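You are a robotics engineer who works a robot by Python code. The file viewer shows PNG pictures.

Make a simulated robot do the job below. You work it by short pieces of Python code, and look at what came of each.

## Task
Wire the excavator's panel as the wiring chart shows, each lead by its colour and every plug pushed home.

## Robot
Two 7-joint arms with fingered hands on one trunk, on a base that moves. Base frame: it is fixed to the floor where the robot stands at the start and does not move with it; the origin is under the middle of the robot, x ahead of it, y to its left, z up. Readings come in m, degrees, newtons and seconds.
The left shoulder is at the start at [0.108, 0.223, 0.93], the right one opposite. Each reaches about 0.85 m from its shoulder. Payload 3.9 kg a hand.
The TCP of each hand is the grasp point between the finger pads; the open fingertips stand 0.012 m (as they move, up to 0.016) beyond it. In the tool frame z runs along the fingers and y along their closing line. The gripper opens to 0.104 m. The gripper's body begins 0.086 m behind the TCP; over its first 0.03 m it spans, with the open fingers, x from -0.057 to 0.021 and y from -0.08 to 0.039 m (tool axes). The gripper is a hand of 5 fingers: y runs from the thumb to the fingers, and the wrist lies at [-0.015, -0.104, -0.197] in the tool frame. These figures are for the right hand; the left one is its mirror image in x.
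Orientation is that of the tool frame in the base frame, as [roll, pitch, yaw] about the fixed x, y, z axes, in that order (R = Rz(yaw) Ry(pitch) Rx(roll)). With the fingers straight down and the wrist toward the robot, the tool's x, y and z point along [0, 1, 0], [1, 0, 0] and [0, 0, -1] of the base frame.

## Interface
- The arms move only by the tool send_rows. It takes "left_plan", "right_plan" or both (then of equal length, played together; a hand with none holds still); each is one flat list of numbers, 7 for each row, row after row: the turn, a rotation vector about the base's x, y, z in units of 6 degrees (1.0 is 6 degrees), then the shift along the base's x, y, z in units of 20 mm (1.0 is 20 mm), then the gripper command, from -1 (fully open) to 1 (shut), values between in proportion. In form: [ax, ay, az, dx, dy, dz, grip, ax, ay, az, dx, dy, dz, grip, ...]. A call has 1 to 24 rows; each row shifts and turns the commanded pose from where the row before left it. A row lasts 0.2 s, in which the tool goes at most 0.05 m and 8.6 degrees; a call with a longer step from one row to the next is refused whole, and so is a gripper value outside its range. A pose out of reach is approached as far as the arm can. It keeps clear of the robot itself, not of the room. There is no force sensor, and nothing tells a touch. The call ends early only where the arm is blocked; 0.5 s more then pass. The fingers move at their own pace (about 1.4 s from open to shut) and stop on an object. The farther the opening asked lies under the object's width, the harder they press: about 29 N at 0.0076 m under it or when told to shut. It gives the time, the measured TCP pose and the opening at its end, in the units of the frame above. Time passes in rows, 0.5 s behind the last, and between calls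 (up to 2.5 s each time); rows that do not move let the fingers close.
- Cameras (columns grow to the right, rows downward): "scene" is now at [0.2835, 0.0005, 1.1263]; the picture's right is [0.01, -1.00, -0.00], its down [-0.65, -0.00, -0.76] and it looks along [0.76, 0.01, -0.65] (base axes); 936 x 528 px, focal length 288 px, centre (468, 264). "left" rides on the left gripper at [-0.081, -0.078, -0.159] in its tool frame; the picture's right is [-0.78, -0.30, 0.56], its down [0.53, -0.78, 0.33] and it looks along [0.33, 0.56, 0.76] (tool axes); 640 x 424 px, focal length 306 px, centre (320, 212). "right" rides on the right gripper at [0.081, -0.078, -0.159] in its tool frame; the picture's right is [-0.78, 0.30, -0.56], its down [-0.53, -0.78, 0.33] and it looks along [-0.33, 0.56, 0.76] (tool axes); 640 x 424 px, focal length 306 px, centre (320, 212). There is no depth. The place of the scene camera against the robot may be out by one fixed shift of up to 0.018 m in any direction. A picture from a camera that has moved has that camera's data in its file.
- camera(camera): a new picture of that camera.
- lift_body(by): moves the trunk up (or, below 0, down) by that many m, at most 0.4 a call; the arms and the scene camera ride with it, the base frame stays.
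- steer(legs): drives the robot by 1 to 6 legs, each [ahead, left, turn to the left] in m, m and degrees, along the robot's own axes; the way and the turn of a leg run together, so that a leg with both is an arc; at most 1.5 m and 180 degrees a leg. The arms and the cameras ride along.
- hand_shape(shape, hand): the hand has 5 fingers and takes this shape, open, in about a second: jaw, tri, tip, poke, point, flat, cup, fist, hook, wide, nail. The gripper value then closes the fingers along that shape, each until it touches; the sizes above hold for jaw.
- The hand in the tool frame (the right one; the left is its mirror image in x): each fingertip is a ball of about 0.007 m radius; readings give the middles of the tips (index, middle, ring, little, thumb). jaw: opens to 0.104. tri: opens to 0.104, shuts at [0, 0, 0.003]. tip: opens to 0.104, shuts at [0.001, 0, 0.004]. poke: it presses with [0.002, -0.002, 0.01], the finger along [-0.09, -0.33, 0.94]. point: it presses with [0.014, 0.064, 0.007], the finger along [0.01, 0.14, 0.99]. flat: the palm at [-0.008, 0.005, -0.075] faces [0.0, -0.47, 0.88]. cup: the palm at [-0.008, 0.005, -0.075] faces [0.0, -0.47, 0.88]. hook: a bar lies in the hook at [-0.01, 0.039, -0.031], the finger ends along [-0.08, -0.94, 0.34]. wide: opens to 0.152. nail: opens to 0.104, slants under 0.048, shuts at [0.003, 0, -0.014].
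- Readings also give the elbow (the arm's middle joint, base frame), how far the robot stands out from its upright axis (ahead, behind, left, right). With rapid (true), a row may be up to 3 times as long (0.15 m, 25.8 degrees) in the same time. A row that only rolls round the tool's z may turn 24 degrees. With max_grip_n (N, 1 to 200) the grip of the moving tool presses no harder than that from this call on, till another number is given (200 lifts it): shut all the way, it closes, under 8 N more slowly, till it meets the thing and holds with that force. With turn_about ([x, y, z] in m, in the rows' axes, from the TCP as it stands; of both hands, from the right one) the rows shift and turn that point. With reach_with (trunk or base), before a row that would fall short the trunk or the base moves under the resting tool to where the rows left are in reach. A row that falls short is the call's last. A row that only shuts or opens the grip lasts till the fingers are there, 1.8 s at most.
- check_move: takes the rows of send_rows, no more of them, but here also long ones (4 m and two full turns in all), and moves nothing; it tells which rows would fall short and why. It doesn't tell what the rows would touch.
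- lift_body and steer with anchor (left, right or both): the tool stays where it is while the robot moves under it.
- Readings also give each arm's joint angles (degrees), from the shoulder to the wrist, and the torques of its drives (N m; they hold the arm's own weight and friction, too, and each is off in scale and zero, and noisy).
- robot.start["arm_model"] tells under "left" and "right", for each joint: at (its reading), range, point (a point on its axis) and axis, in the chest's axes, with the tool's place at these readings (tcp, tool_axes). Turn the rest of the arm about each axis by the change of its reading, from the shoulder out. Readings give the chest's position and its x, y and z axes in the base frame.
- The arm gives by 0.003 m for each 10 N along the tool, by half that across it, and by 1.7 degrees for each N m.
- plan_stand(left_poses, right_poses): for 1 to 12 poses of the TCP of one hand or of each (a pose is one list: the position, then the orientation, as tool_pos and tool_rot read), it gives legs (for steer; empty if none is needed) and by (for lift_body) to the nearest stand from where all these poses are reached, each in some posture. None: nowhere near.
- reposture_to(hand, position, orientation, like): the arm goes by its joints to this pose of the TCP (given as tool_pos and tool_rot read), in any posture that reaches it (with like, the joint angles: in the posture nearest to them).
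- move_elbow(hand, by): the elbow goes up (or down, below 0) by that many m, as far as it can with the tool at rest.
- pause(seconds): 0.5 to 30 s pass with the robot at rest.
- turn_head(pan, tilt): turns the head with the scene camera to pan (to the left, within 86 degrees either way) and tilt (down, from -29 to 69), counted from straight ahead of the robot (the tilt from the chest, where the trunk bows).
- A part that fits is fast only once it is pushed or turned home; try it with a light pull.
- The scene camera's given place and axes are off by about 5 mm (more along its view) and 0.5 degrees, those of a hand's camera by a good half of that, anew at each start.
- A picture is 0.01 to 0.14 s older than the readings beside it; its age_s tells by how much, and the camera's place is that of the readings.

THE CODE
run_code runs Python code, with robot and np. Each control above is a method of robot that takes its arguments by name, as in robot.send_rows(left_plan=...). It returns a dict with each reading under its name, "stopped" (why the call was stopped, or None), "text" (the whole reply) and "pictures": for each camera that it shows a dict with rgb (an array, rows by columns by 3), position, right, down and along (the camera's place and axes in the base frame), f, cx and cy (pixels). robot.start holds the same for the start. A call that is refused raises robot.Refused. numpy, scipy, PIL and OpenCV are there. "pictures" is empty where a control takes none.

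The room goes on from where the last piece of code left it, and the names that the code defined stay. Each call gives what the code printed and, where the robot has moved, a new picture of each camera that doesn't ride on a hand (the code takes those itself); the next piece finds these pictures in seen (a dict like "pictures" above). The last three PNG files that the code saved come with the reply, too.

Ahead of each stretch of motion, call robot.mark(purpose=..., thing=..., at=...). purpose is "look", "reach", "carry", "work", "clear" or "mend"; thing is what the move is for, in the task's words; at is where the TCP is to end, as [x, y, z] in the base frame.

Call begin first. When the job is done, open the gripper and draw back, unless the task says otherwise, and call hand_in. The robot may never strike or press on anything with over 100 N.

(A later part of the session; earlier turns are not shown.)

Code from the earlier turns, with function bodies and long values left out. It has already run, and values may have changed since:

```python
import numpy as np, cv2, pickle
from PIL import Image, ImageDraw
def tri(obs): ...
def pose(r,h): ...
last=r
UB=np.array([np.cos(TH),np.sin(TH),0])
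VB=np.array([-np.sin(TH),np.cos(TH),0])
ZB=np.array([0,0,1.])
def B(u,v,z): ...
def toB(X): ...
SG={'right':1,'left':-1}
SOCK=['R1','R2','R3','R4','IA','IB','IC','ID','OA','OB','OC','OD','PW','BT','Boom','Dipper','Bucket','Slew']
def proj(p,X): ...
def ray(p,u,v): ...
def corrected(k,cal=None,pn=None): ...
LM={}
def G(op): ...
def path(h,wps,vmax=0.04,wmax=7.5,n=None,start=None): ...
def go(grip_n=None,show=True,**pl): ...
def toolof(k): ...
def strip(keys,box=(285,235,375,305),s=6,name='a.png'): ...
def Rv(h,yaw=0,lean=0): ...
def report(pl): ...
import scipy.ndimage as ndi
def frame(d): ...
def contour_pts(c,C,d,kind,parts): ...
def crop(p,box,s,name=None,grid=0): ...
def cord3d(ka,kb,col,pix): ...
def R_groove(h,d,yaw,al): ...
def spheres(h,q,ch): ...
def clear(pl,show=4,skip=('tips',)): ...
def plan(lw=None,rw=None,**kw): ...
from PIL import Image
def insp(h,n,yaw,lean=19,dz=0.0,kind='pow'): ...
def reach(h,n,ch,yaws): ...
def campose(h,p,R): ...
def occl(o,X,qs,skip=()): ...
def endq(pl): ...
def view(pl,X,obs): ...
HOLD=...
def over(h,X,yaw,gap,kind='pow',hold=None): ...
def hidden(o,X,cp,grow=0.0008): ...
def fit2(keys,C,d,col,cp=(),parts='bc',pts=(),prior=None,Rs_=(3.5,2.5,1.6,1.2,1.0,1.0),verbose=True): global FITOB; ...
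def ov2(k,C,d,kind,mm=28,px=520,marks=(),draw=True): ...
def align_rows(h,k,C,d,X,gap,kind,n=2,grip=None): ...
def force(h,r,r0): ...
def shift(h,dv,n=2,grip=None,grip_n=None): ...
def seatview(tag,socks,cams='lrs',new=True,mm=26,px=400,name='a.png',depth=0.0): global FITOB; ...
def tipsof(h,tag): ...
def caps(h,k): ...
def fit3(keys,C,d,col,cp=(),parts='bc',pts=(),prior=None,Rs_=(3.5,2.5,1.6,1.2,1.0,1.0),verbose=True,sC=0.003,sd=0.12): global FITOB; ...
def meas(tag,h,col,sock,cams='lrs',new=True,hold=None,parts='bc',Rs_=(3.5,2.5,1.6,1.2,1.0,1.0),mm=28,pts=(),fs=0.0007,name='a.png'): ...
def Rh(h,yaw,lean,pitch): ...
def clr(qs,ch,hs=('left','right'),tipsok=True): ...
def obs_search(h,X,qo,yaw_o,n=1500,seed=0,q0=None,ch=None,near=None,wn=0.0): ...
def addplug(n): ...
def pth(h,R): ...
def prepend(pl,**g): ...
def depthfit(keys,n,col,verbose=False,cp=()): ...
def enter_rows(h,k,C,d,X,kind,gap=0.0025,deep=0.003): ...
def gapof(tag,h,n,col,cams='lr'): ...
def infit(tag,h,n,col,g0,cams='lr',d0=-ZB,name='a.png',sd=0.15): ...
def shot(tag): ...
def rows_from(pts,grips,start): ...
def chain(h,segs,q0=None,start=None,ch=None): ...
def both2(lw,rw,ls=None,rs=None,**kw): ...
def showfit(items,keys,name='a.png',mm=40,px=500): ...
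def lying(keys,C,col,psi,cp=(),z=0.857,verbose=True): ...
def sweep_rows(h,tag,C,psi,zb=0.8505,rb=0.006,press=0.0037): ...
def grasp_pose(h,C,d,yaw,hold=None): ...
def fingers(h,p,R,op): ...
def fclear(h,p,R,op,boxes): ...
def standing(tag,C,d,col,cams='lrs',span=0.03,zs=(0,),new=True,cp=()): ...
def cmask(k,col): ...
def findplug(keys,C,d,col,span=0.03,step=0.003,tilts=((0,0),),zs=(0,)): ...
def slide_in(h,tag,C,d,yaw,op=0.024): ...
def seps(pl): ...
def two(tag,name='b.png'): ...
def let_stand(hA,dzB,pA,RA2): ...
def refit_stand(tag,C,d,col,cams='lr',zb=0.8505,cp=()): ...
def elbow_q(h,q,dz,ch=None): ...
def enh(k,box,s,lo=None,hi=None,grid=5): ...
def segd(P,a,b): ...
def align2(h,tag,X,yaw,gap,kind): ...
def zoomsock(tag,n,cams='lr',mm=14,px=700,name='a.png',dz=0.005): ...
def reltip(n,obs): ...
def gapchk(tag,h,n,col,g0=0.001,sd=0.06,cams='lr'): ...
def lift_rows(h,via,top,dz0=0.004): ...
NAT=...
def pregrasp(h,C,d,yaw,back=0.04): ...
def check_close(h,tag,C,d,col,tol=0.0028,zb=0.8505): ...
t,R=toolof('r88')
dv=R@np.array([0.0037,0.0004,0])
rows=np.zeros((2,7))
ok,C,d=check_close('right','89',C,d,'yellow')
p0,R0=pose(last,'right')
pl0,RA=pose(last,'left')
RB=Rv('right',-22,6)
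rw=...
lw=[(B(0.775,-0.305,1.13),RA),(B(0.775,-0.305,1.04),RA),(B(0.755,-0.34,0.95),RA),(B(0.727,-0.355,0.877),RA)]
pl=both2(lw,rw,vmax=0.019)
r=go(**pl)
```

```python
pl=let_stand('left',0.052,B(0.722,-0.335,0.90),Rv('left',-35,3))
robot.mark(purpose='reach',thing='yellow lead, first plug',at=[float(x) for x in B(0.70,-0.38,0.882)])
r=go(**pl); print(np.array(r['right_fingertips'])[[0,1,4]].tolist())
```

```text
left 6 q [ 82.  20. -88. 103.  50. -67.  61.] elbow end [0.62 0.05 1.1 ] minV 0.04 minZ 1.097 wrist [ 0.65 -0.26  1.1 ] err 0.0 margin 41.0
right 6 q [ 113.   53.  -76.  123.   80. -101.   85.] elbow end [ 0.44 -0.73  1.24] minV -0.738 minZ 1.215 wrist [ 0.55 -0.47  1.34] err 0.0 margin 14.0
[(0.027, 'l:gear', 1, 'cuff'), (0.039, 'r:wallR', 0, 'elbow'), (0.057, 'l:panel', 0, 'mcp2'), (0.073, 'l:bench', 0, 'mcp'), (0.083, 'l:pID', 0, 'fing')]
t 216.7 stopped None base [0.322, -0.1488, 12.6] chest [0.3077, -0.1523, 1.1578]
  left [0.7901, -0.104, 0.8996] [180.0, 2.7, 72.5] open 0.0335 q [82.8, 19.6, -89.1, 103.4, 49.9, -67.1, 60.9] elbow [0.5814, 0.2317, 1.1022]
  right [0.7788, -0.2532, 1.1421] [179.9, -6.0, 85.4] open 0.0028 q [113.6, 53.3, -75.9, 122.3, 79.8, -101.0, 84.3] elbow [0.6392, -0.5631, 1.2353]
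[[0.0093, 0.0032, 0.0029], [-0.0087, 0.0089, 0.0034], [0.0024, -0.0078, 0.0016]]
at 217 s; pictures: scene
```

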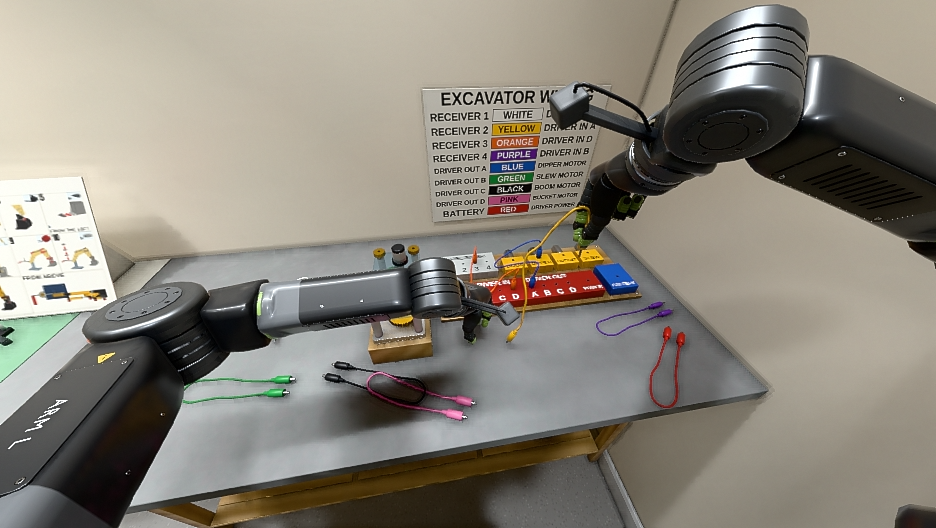

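```python
C,d=standing('91',B(0.70,-0.385,0.876),B(0.2,0.2,-0.96),'yellow',cams='lr',span=0.04,zs=(-0.004,0,0.008)); two('91'); strip(['r89c','r90','r91'],(280,230,360,300),6,'c.png')
```

```text
coarse 0.39 [ 0.684 -0.425  0.884] [ 0.05  0.46 -0.89]
fit n [12, 5] rms 1.26 C [ 0.6866 -0.4265  0.8814] d [ 0.023  0.819 -0.574] sd mm [1.27 2.63 2.39] deg [5.8 6. ]
tip z 0.8658 tilt 55.0
at 220 s; pictures: a.png, b.png, c.png
```

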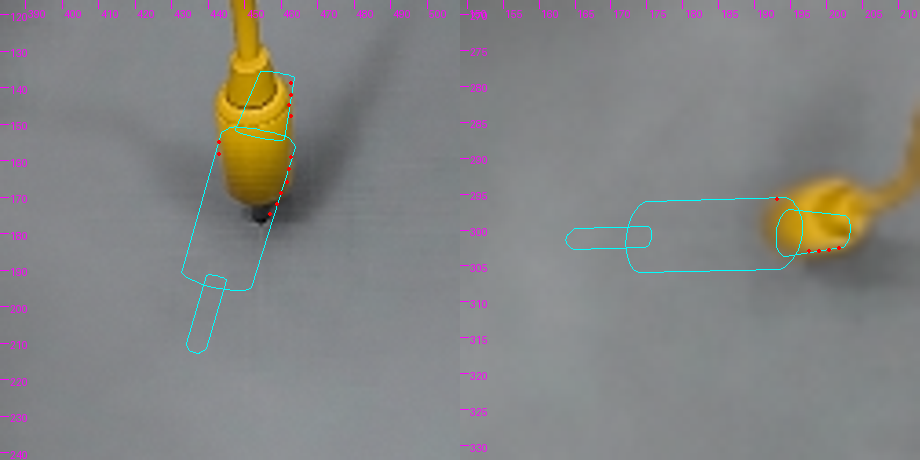

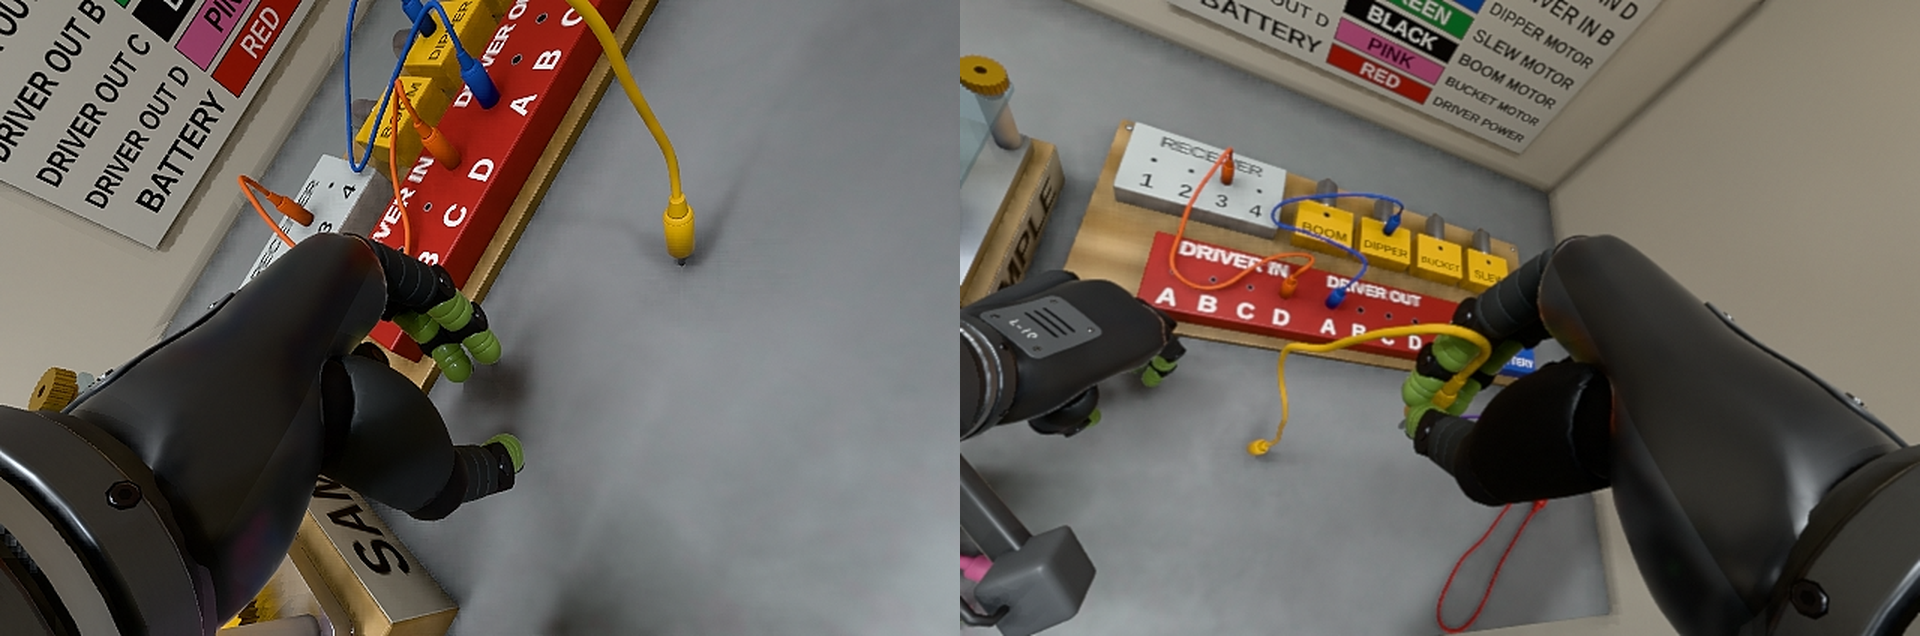

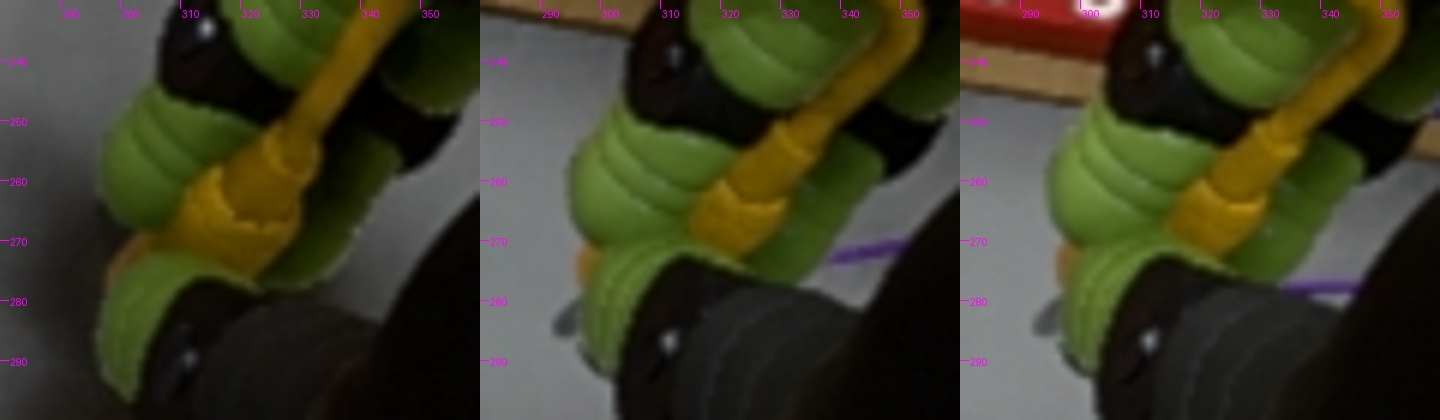

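```python
X,e=tri([(corrected('l91'),453,157),(corrected('r91'),199,298),(corrected('s91'),513,337)]); print(toB(X),e)
C,d=standing('91',X,B(0.0,0.3,-0.95),'yellow',cams='lrs',span=0.004,new=False)
```

```text
[ 0.6884 -0.4247  0.8979] [array([-14.6,   5.1]), array([-13.9,  -1. ]), array([11.4,  0.8])]
coarse 1.26 [ 0.6844 -0.4287  0.8979] [ 0.16  0.   -0.99]
fit n [24, 2, 6] rms 0.9 C [ 0.6849 -0.4313  0.8879] d [ 0.299 -0.361 -0.884] sd mm [0.7  0.44 1.57] deg [0.6 0.5]
tip z 0.8639 tilt 27.9
at 220 s; pictures: a.png
```

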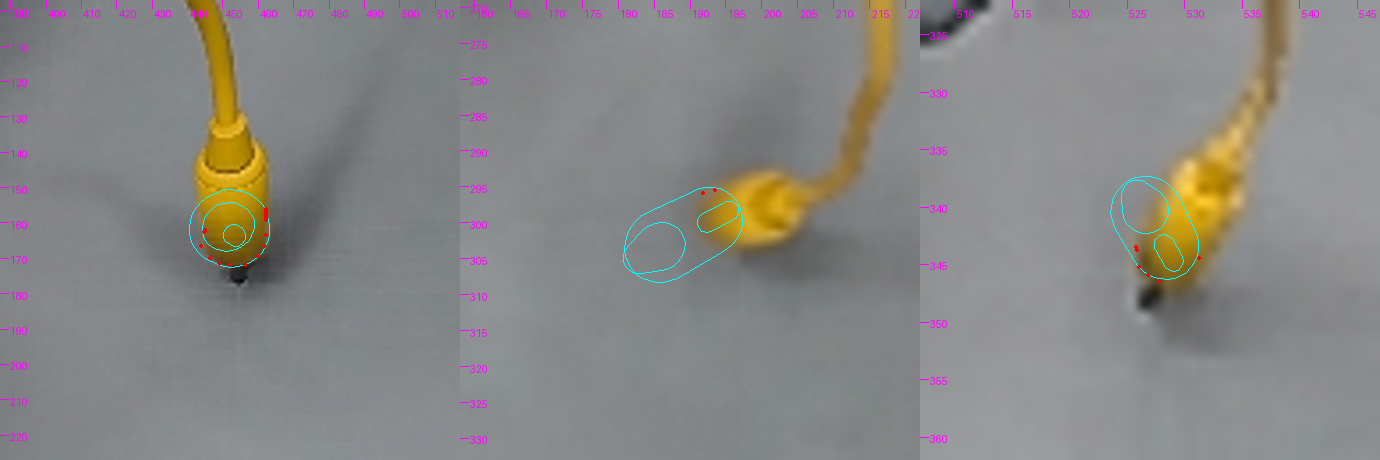

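```python
X,e=tri([(corrected('l91'),453,157),(corrected('r91'),198.5,298),(corrected('s91'),530,341.5)]); print(toB(X),e)
C,d=standing('91b',X,B(0.05,0.2,-0.97),'yellow',cams='lrs',span=0.004)
def cordpts(ka,kb,col,pix,rng=(0.08,0.6)):
    ca,cb=corrected(ka),corrected(kb); D=ndi.distance_transform_edt(cmask(kb,col)<0.5); out=[]
    for u,v in pix:
        o,dd=ray(ca,u,v); s=np.arange(*rng,0.001); Pp=o+np.outer(s,dd); uv=proj(cb,Pp); b=ndi.map_coordinates(D,[uv[:,1]-.5,uv[:,0]-.5],order=1,cval=99); b[Pp[:,2]<0.85]=99
        i=np.where(b<=b.min()+0.2)[0]; print((u,v),toB(Pp[i[0]]).round(3),toB(Pp[i[-1]]).round(3),b.min().round(1))
cordpts('l91b','r91b','yellow',[(449,110),(435,80),(420,50),(400,18),(388,3)],(0.1,0.26))
```

```text
[ 0.6923 -0.442   0.8745] [array([-0.4, -1.4]), array([-0.9, -0.4]), array([0.4, 0.5])]
coarse 2.82 [ 0.6903 -0.446   0.8745] [ 0.2  -0.1  -0.97]
fit n [52, 35, 47] rms 0.69 C [ 0.6904 -0.4451  0.8758] d [ 0.09   0.113 -0.99 ] sd mm [0.18 0.13 0.41] deg [0.5 0.2]
tip z 0.8489 tilt 8.3
(449, 110) [ 0.676 -0.431  0.942] [ 0.699 -0.461  0.896] 0.0
(435, 80) [ 0.675 -0.427  0.967] [ 0.698 -0.455  0.93 ] 0.0
(420, 50) [ 0.693 -0.446  0.961] [ 0.698 -0.452  0.955] 0.0
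(400, 18) [ 0.696 -0.445  0.98 ] [ 0.699 -0.448  0.977] 0.0
(388, 3) [ 0.697 -0.443  0.988] [ 0.762 -0.514  0.929] 0.0
at 222 s; pictures: a.png
```

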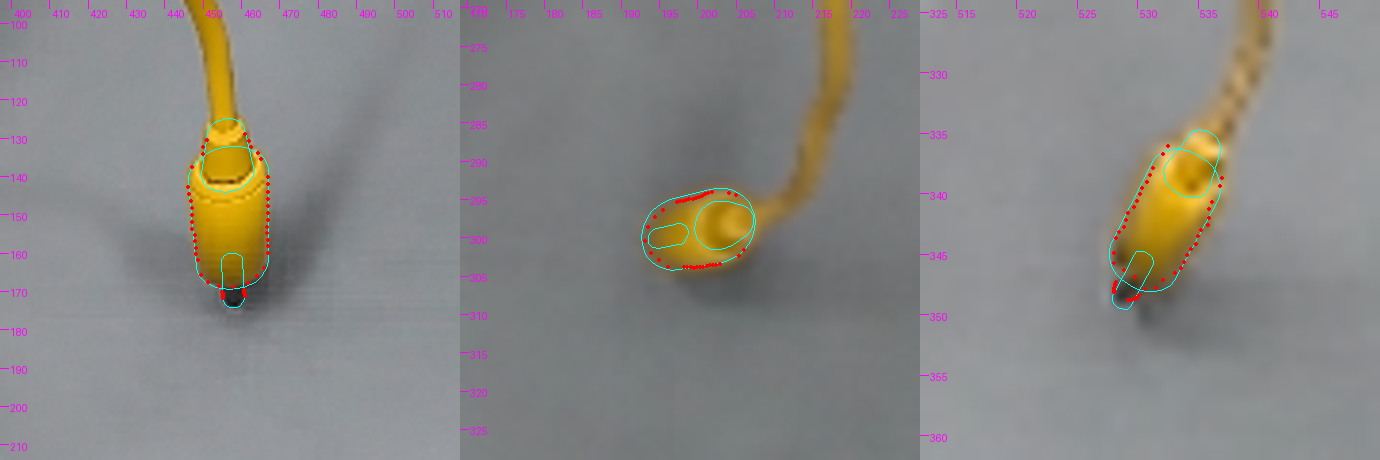

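```python
def tgt_for(h,C,d,R,cz=0.0062):
    dt=R.T@d; m=np.array([0.0004*SG[h],0.0004,0.0037]); Ct=m+dt*(cz-m[2])/dt[2]; print('in-hand dir',dt.round(2)); return C-R@Ct
Rg=Rh('left',-20,17,2); tg=tgt_for('left',C+ZB*0.0015,d,Rg); b=Rg[:,0]-ZB*Rg[2,0]; pre=tg+b*0.035+ZB*0.008
pl=plan([(pre,Rg,G(0.03))],None,vmax=0.025)
r=go(**pl)
```

```text
in-hand dir [0.42 0.01 0.91]
left 5 q [ 75.  11. -86. 100.  38. -69.  84.] elbow end [ 0.62 -0.    1.06] minV -0.004 minZ 1.059 wrist [ 0.62 -0.31  1.07] err 0.0 margin 34.0
[(0.035, 'l:gear', 0, 'palm'), (0.062, 'arms', 4, ('cam', 'tips')), (0.071, 'l:panel', 4, 'mcp'), (0.076, 'l:pID', 4, 'fing')]
t 223.5 stopped None base [0.322, -0.1488, 12.6] chest [0.3094, -0.1515, 1.1573]
  left [0.7935, -0.1841, 0.8916] [178.1, 17.3, 86.8] open 0.0319 q [75.3, 10.7, -85.7, 100.4, 38.2, -69.1, 84.3] elbow [0.5937, 0.1828, 1.0564]
at 223 s; pictures: scene
```

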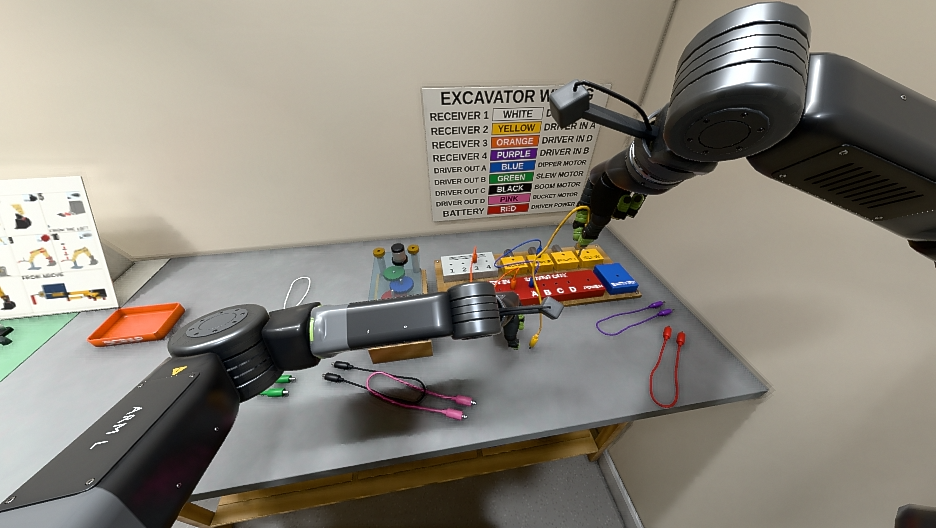

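```python
C,d=standing('92',C,d,'yellow',cams='lr',span=0.012); C,d=refit_stand('92',C,d,'yellow'); two('92')
```

```text
coarse 1.9 [ 0.6904 -0.4491  0.8758] [ 0.24 -0.04 -0.97]
fit n [30, 34] rms 0.69 C [ 0.6898 -0.4478  0.8774] d [ 0.124  0.082 -0.989] sd mm [0.15 0.07 0.56] deg [0.7 0.3]
tip z 0.8505 tilt 8.6
fit n [35, 35] rms 0.86 C [ 0.6894 -0.4473  0.8769] d [ 0.073  0.134 -0.988] sd mm [0.14 0.06 0.38] deg [0.5 0.3]
at 223 s; pictures: a.png, b.png
```

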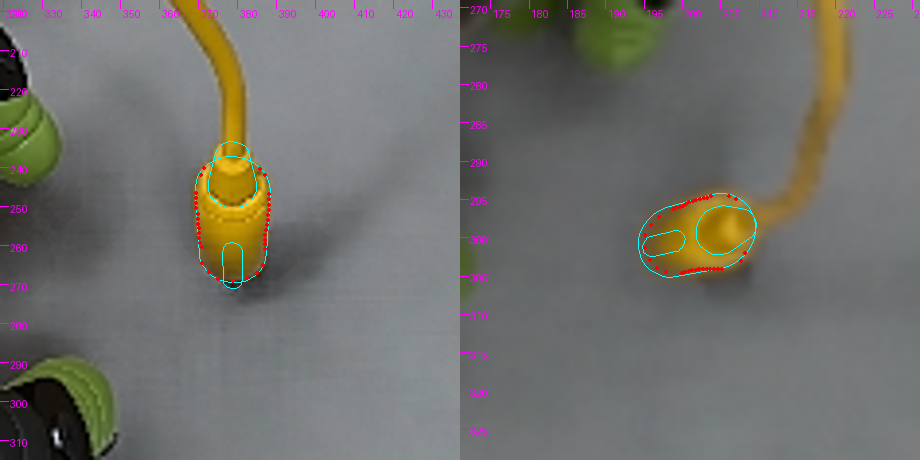

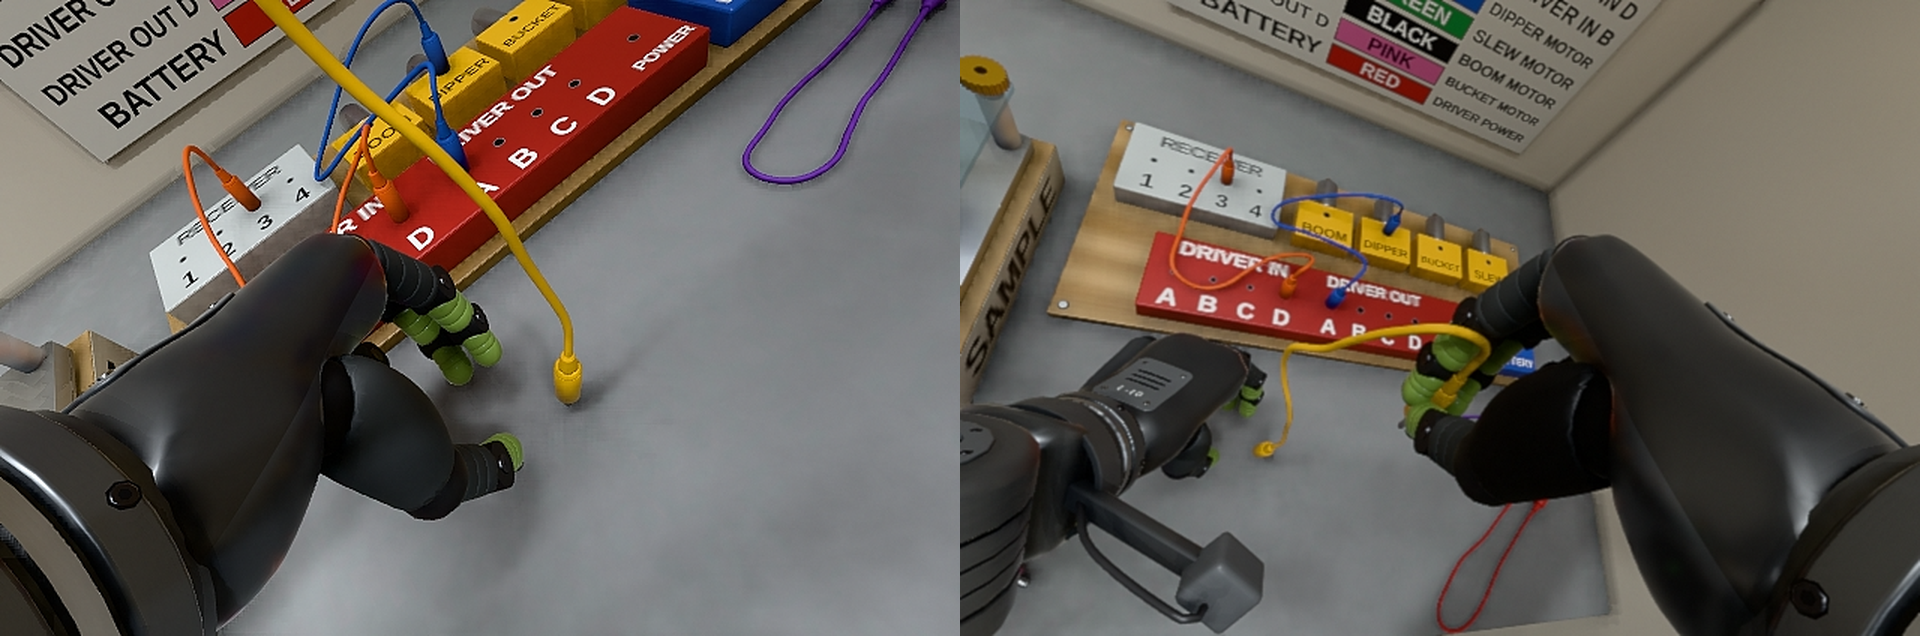

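```python
def slide2(h,tag,C,d,R,op=0.022,bias=0.0006):
    t,Rt=toolof(h[0]+tag); tg=tgt_for(h,C,d,R); b=-R[:,0]*SG[h]; b=b-ZB*b[2]; tg=tg-b*bias
    rows=path(h,[(tg+b*0.016+ZB*0.002,R),(tg,R,G(op),0.010)],vmax=0.014,start=(t,Rt)); report({h:rows}); clear({h:rows}); return rows,tg
Rg=Rh('left',-20,15,0)
rows,tg=slide2('left','92',C,d,Rg); r=go(left=rows)
ok,C,d=check_close('left','93',C,d,'yellow')
```

```text
in-hand dir [0.4  0.02 0.92]
left 5 q [ 76.   3. -87.  94.  39. -72.  85.] elbow end [ 0.62 -0.05  1.06] minV -0.046 minZ 1.059 wrist [ 0.61 -0.35  1.07] err 0.0 margin 26.0
[(0.055, 'arms', 3, ('cam', 'tips')), (0.071, 'l:gear', 3, 'fa3'), (0.071, 'l:panel', 1, 'mcp'), (0.074, 'l:bench', 4, 'mcp')]
t 224.9 stopped None base [0.322, -0.1488, 12.6] chest [0.3096, -0.1518, 1.1573]
  left [0.7921, -0.2203, 0.8836] [180.0, 15.0, 87.4] open 0.0236 q [75.3, 3.3, -86.4, 94.3, 38.9, -72.1, 84.1] elbow [0.603, 0.142, 1.0557]
coarse 0.96 [ 0.6904 -0.4493  0.8769] [ 0.07  0.13 -0.99]
fit n [36] rms 0.5 C [ 0.6883 -0.4486  0.8774] d [ 0.045  0.149 -0.988] sd mm [0.33 0.12 0.62] deg [0.9 0.5]
at the fingertips [-1.8 -0.6] centre z 0.006 [ 0.4  -0.01  0.91]
t 226.2 stopped None base [0.322, -0.1488, 12.6] chest [0.3096, -0.1518, 1.1573]
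  left [0.7922, -0.2201, 0.8836] [180.0, 15.0, 87.4] open 0.0051 q [75.3, 3.3, -86.4, 94.3, 38.9, -72.1, 84.1] elbow [0.603, 0.142, 1.0557]
[[-0.0084, 0.012, 0.0038], [0.0091, 0.0048, 0.0017], [0.0015, -0.0081, 0.0022]]
at 227 s; pictures: scene, a.png
```

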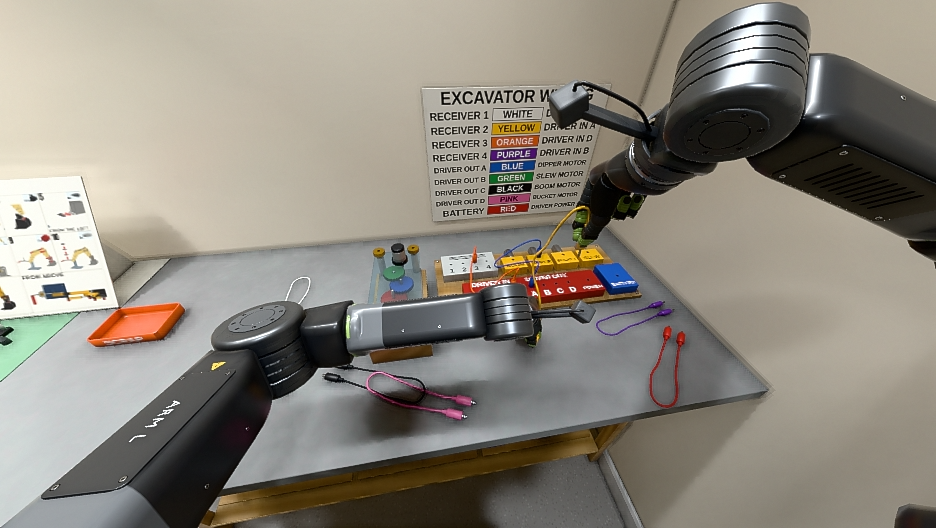

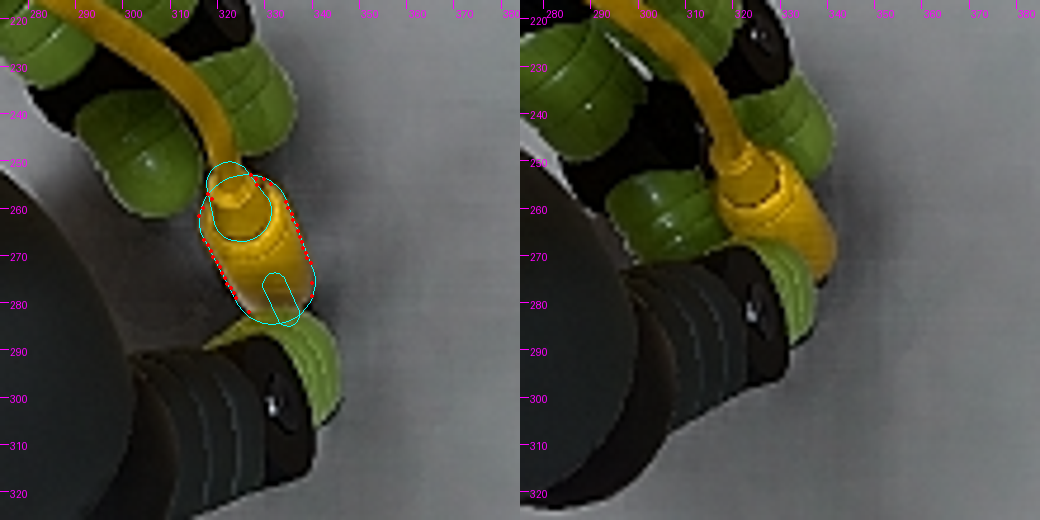

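```python
def carve(keys,col,lo,hi,step=0.002,need=None,tol=0.8):
    g=np.stack(np.meshgrid(*[np.arange(a,b,step) for a,b in zip(lo,hi)],indexing='ij'),-1).reshape(-1,3); X=g[:,0:1]*UB+g[:,1:2]*VB+g[:,2:3]*ZB; sc=np.zeros(len(g))
    for k in keys:
        c=corrected(k); D=ndi.distance_transform_edt(cmask(k,col)<0.5); uv=proj(c,X); sc+=ndi.map_coordinates(D,[uv[:,1]-.5,uv[:,0]-.5],order=1,cval=99)<tol
    m=sc>=(need or len(keys)-1); return g[m],sc[m]
def plotcords(sets,name='a.png',lo=(0.78,-0.76),hi=(1.02,-0.27),s=2600):
    W,H=int((hi[1]-lo[1])*s),int((hi[0]-lo[0])*s); im=Image.new('RGB',(W,H),(235,235,235)); dr=ImageDraw.Draw(im); P=lambda u,v:((hi[1]-v)*s,(hi[0]-u)*s)
    for g,colr in sets:
        for p in g: x,y=P(p[0],p[1]); dr.ellipse([x-2,y-2,x+2,y+2],fill=colr)
        used=[]
        for p in g[np.random.default_rng(0).permutation(len(g))]:
            if all(np.linalg.norm(p-q)>0.018 for q in used): used.append(p); x,y=P(p[0],p[1]); dr.text((x+4,y-5),str(int(round((p[2]-0.8866)*1000))),fill=(0,0,0))
    for n in SOCK: b=toB(LM[n]); x,y=P(b[0],b[1]); dr.ellipse([x-7,y-7,x+7,y+7],outline=(0,0,0)); dr.text((x-8,y+9),n,fill=(120,0,120))
    im.save(name)
go_,so=carve(['r80','l83','r87','r90','r91','l91','r84'],'orange',(0.80,-0.48,0.884),(0.98,-0.31,0.99),need=5,tol=0.6)
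gb_,sb=carve(['r80','l83','r87','r90','r91','l91','l76'],'blue',(0.80,-0.58,0.884),(1.0,-0.40,0.99),need=6,tol=0.6)
print(len(go_),len(gb_)); plotcords([(go_,(255,140,0)),(gb_,(60,100,255))])
_,_,HL=meas('93c' if False else '93','left','yellow',None,cams='l',new=False,name=None,hold=NAT['left']) if False else (0,0,0)
```

```text
8194 1937
at 227 s; pictures: a.png
```

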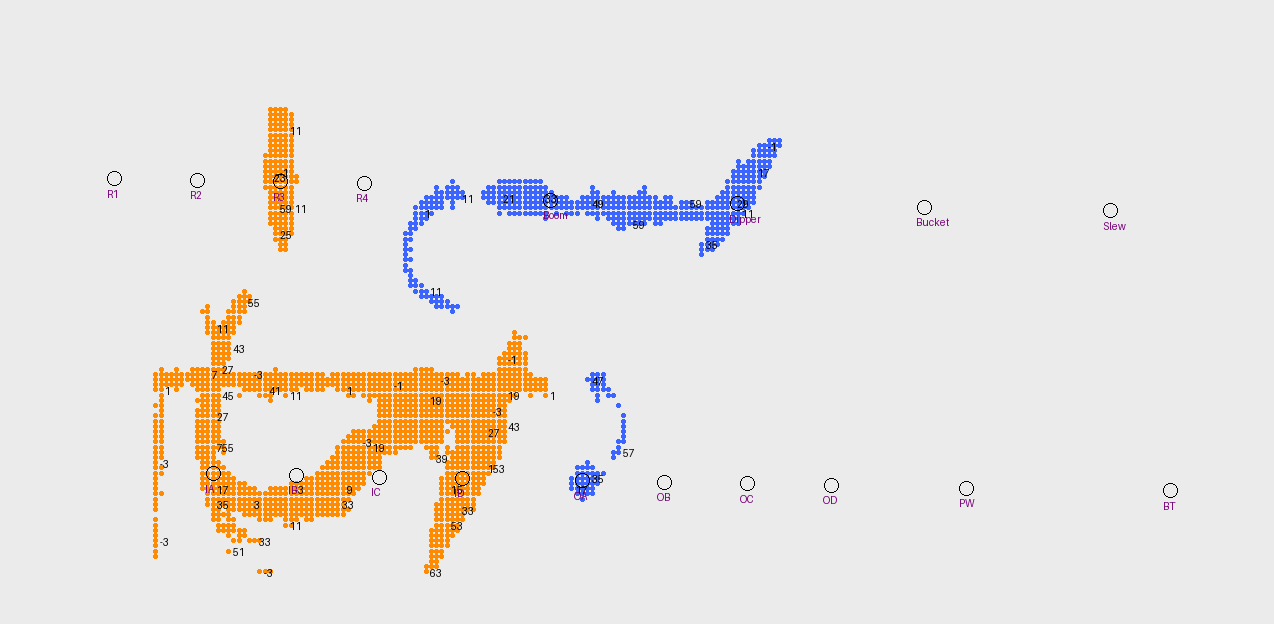

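```python
shot('94')
_,_,HL=meas('94','left','yellow',None,cams='l',new=False,name='c.png',hold=(np.array([-0.002,0.002,0.006]),np.array([0.32,0.0,0.947])))
_,_,HR=meas('94','right','yellow',None,cams='r',new=False,name='a.png',hold=(np.array([-0.001,0.001,0.007]),np.array([-0.08,-0.09,0.99])),pts=[('r94',0.0254,294.5,283)],parts='bcp')
```

```text
fit n [26] rms 0.73 C [ 0.6905 -0.4514  0.8771] d [ 0.065  0.053 -0.996] sd mm [0.55 0.17 1.15] deg [0.7 0.6]
in tool [-0.0025  0.0025  0.0073] [0.326 0.043 0.944] finger dist [10.7 13.  11.8]
fit n [14] rms 0.96 C [ 0.669  -0.4757  1.1297] d [-0.044 -0.028 -0.999] sd mm [0.34 0.34 0.98] deg [0.7 0.2]
in tool [-0.0016  0.0034  0.0133] [-0.147 -0.031  0.989] finger dist [ 9.3 10.1 10.5]
at 227 s; pictures: c.png, a.png
```

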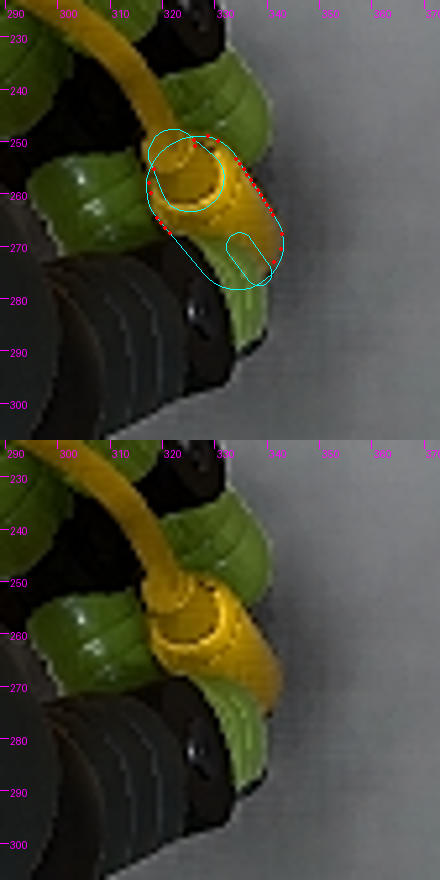

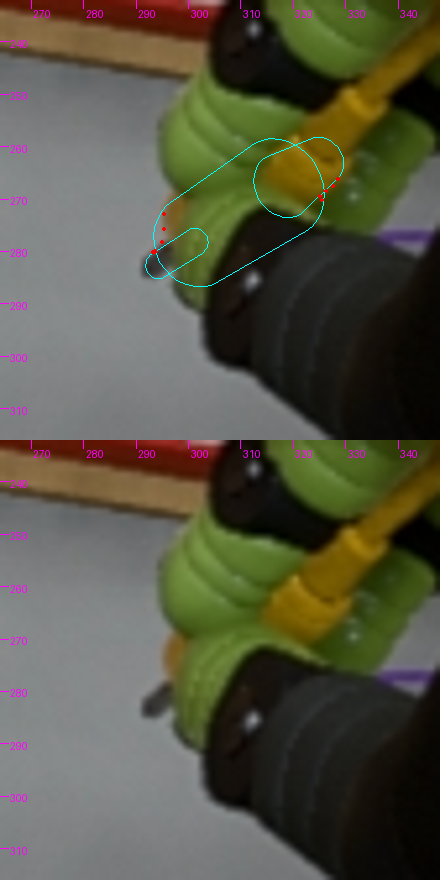

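```python
_,_,HR=meas('94','right','yellow',None,cams='r',new=False,name='a.png',hold=(np.array([-0.002,0.001,0.006]),np.array([0.03,-0.15,0.99])),pts=[('r94',0.0254,294.3,283),('r94',-0.0228,333.8,251.7)],parts='bcp',Rs_=(1.6,1.2,1.0,1.0))
```

```text
fit n [15] rms 1.24 C [ 0.6711 -0.4751  1.1364] d [-0.204  0.086 -0.975] sd mm [0.33 0.31 0.74] deg [0.4 0.2]
in tool [0.0004 0.0051 0.0068] [-0.098 -0.221  0.97 ] finger dist [ 8.9 10.4 12.5]
at 227 s; pictures: a.png
```

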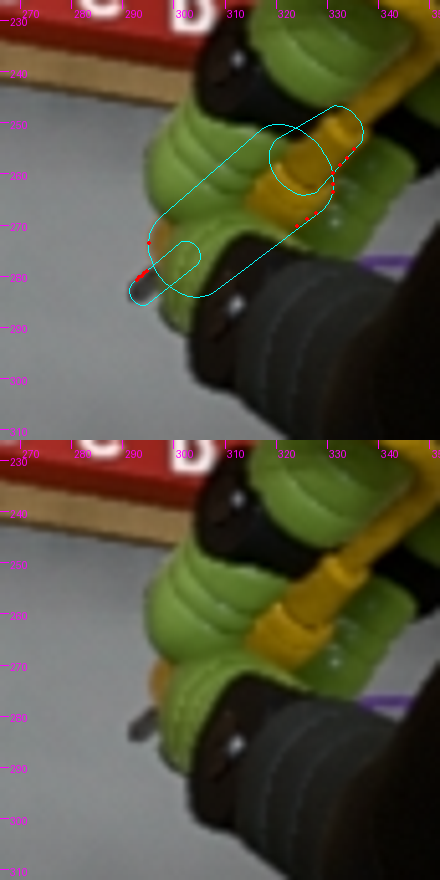

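```python
HOLD['left']=HL; HOLD['right']=HR
p0,R0=toolof('r94'); pl0,Rl0=toolof('l94')
pS,RR_=over('right',B(0.808,-0.412,0.8866),5,0.005,'sig'); pE,_=over('right',B(0.88,-0.367,0.8866),5,0.005,'sig'); pR,_=over('right',LM['IA'],5,0.008,'sig')
rw=[(p0+B(0.03,0.0,-0.02),R0,None,0.012),(pS+B(-0.03,-0.02,0.07),RR_),(pS,RR_,None,0.022),(pE,RR_,None,0.016),(pE+B(-0.012,0.003,0.008),RR_,None,0.008),(pR,RR_,None,0.014)]
for x in ([0.69,-0.325,0.91,-12,8,22],[0.70,-0.33,0.91,-15,5,22]):
    pO,RO=B(*x[:3]),Rh('left',*x[3:])
    lw=[(pl0+B(-0.003,0.03,0.025),Rl0,None,0.018),(pO+B(0,-0.01,0.003),RO,None,0.018),(pO,RO,None,0.0005)]
    pl=both2(lw,rw,(pl0,Rl0),(p0,R0),vmax=0.03); view(pl,LM['IA']+ZB*0.010,'left')
seps(pl)
```

```text
left 29 q [ 75.  19. -95. 123.  11. -90.  99.] elbow end [0.61 0.04 1.06] minV -0.039 minZ 1.058 wrist [ 0.53 -0.25  1.05] err 0.0 margin 21.0
right 29 q [ 84.  35. -90. 102.  38. -59.  72.] elbow end [ 0.53 -0.66  1.11] minV -0.731 minZ 1.113 wrist [ 0.69 -0.4   1.09] err 0.0 margin 14.0
[(0.019, 'l:gear', 23, 'little'), (0.02, 'r:pID', 17, 'little'), (0.033, 'r:pR3', 22, 'fing'), (0.036, 'r:pOA', 15, 'little'), (0.037, 'arms', 17, ('mcp', 'cam'))]
left cam sees at [310. 175.] dist 0.331 elev 26.0 az 0 [(0.006, 'l:fing'), (0.017, 'l:mcp'), (0.021, 'r:thumb')]
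head [(0.004, 'r:thumb'), (0.008, 'r:cam'), (0.013, 'r:thenar')]
left 29 q [ 77.  18. -95. 120.  12. -88.  95.] elbow end [0.62 0.04 1.07] minV -0.039 minZ 1.061 wrist [ 0.54 -0.25  1.05] err 0.0 margin 24.0
right 29 q [ 84.  35. -90. 102.  38. -59.  72.] elbow end [ 0.53 -0.66  1.11] minV -0.731 minZ 1.113 wrist [ 0.69 -0.4   1.09] err 0.0 margin 14.0
[(0.02, 'r:pID', 17, 'little'), (0.022, 'l:gear', 23, 'mcp2'), (0.032, 'arms', 28, ('palm', 'cam')), (0.033, 'r:pR3', 22, 'fing'), (0.036, 'r:pOA', 15, 'little')]
left cam sees at [306. 184.] dist 0.323 elev 26.0 az 1 [(0.001, 'l:fing'), (0.014, 'l:mcp'), (0.021, 'r:thumb')]
head [(0.004, 'r:thumb'), (0.008, 'r:cam'), (0.012, 'l:mcp')]
sep [0.25, 0.24, 0.23, 0.23, 0.23, 0.22, 0.21, 0.19, 0.17, 0.16, 0.15, 0.14, 0.13, 0.13, 0.13, 0.13, 0.14, 0.14, 0.15, 0.16, 0.17, 0.18, 0.18, 0.18, 0.17, 0.16, 0.15, 0.14, 0.13]
zL [0.89, 0.9, 0.91, 0.91, 0.91, 0.91, 0.91, 0.91, 0.91, 0.91, 0.91, 0.91, 0.91, 0.91, 0.91, 0.91, 0.91, 0.91, 0.91, 0.91, 0.91, 0.91, 0.91, 0.91, 0.91, 0.91, 0.91, 0.91, 0.91]
zR [1.14, 1.14, 1.13, 1.12, 1.12, 1.1, 1.08, 1.06, 1.04, 1.02, 1.0, 0.98, 0.96, 0.94, 0.93, 0.92, 0.92, 0.92, 0.92, 0.92, 0.92, 0.92, 0.92, 0.93, 0.93, 0.93, 0.93, 0.93, 0.93]
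at 227 s; pictures: none, as the robot has not moved
```

```python
x=[0.678,-0.335,0.905,-4,5,20]; pO,RO=B(*x[:3]),Rh('left',*x[3:])
lw=[(pl0+B(-0.005,0.03,0.025),Rl0,None,0.018),(pO+B(0,-0.01,0.003),RO,None,0.018),(pO,RO,None,0.0006)]
pl=both2(lw,rw,(pl0,Rl0),(p0,R0),vmax=0.03); view(pl,LM['IA']+ZB*0.010,'left')
robot.mark(purpose='carry',thing='yellow lead to DRIVER IN A',at=[float(x) for x in pR])
r=go(**pl); print(np.array(r['right_fingertips'])[[0,1,4]].tolist())
```

```text
left 25 q [  77.   10.  -97.  118.   15. -103.  105.] elbow end [ 0.62 -0.01  1.06] minV -0.039 minZ 1.061 wrist [ 0.51 -0.29  1.05] err 0.0 margin 12.0
right 25 q [ 84.  35. -90. 102.  38. -59.  72.] elbow end [ 0.53 -0.66  1.11] minV -0.731 minZ 1.113 wrist [ 0.69 -0.4   1.09] err 0.0 margin 14.0
[(0.021, 'r:pID', 15, 'little'), (0.034, 'r:pR3', 19, 'fing'), (0.037, 'r:pOA', 13, 'little'), (0.039, 'l:gear', 24, 'little'), (0.04, 'arms', 14, ('mcp', 'cam'))]
left cam sees at [315. 156.] dist 0.334 elev 25.0 az 8 [(0.017, 'l:fing'), (0.021, 'r:thumb'), (0.022, 'l:mcp')]
head [(0.004, 'r:thumb'), (0.008, 'r:cam'), (0.013, 'r:thenar')]
t 233.4 stopped None base [0.322, -0.1488, 12.6] chest [0.3094, -0.1525, 1.1571]
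  left [0.7468, -0.1167, 0.9038] [160.1, 4.5, 101.5] open 0.0002 q [77.1, 9.9, -97.1, 118.2, 15.6, -102.5, 104.9] elbow [0.5912, 0.177, 1.0642]
  right [0.8997, -0.0872, 0.9272] [166.7, -5.9, 113.8] open 0.0023 q [84.3, 35.2, -89.8, 101.7, 37.5, -58.3, 72.6] elbow [0.7025, -0.4689, 1.1162]
[[0.0091, 0.004, 0.0025], [-0.0091, 0.0073, 0.0047], [0.0026, -0.0059, 0.001]]
at 233 s; pictures: scene
```

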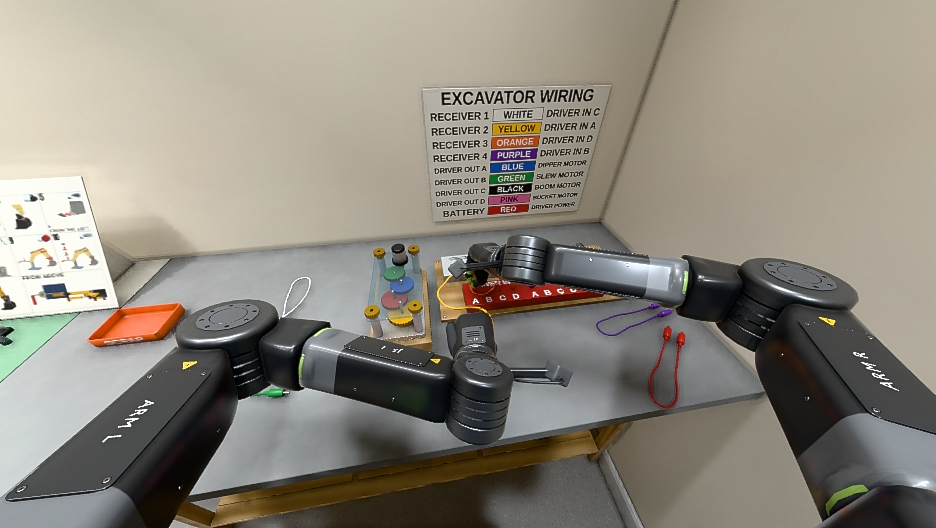

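```python
C2,d2,H2=meas('95','right','yellow','IA',cams='lr',parts='bcp',mm=32); two('95'); zoomsock('95','IA',name='c.png',dz=0.008,mm=16)
```

```text
l95 6 marks rms 0.19 pn [ 0.3 -0.  -0.9] [-0.04  0.05  0.05]
r95 3 marks rms 0.13 pn [-1.5 -0.   0.9] [ 0.02  0.05 -0.03]
s95 5 marks rms 0.11 pn [-0.3 -0.2  0.1] [-0.02  0.01 -0.01]
predicted tip-socket mm [1.1 0.6 8.7] d [ 0.007  0.006 -1.   ]
fit n [19, 12] rms 0.98 C [ 0.8391 -0.3511  0.9223] d [ 0.005  0.034 -0.999] sd mm [0.47 0.16 0.37] deg [1.1 1.2]
in tool [0.0007 0.0055 0.0071] [-0.07  -0.22   0.973] finger dist [ 8.5 10.  12.6]
tip-socket mm [1.4 1.7 8.6] centre-socket [ 1.3  0.8 35.8]
at 233 s; pictures: a.png, b.png, c.png
```

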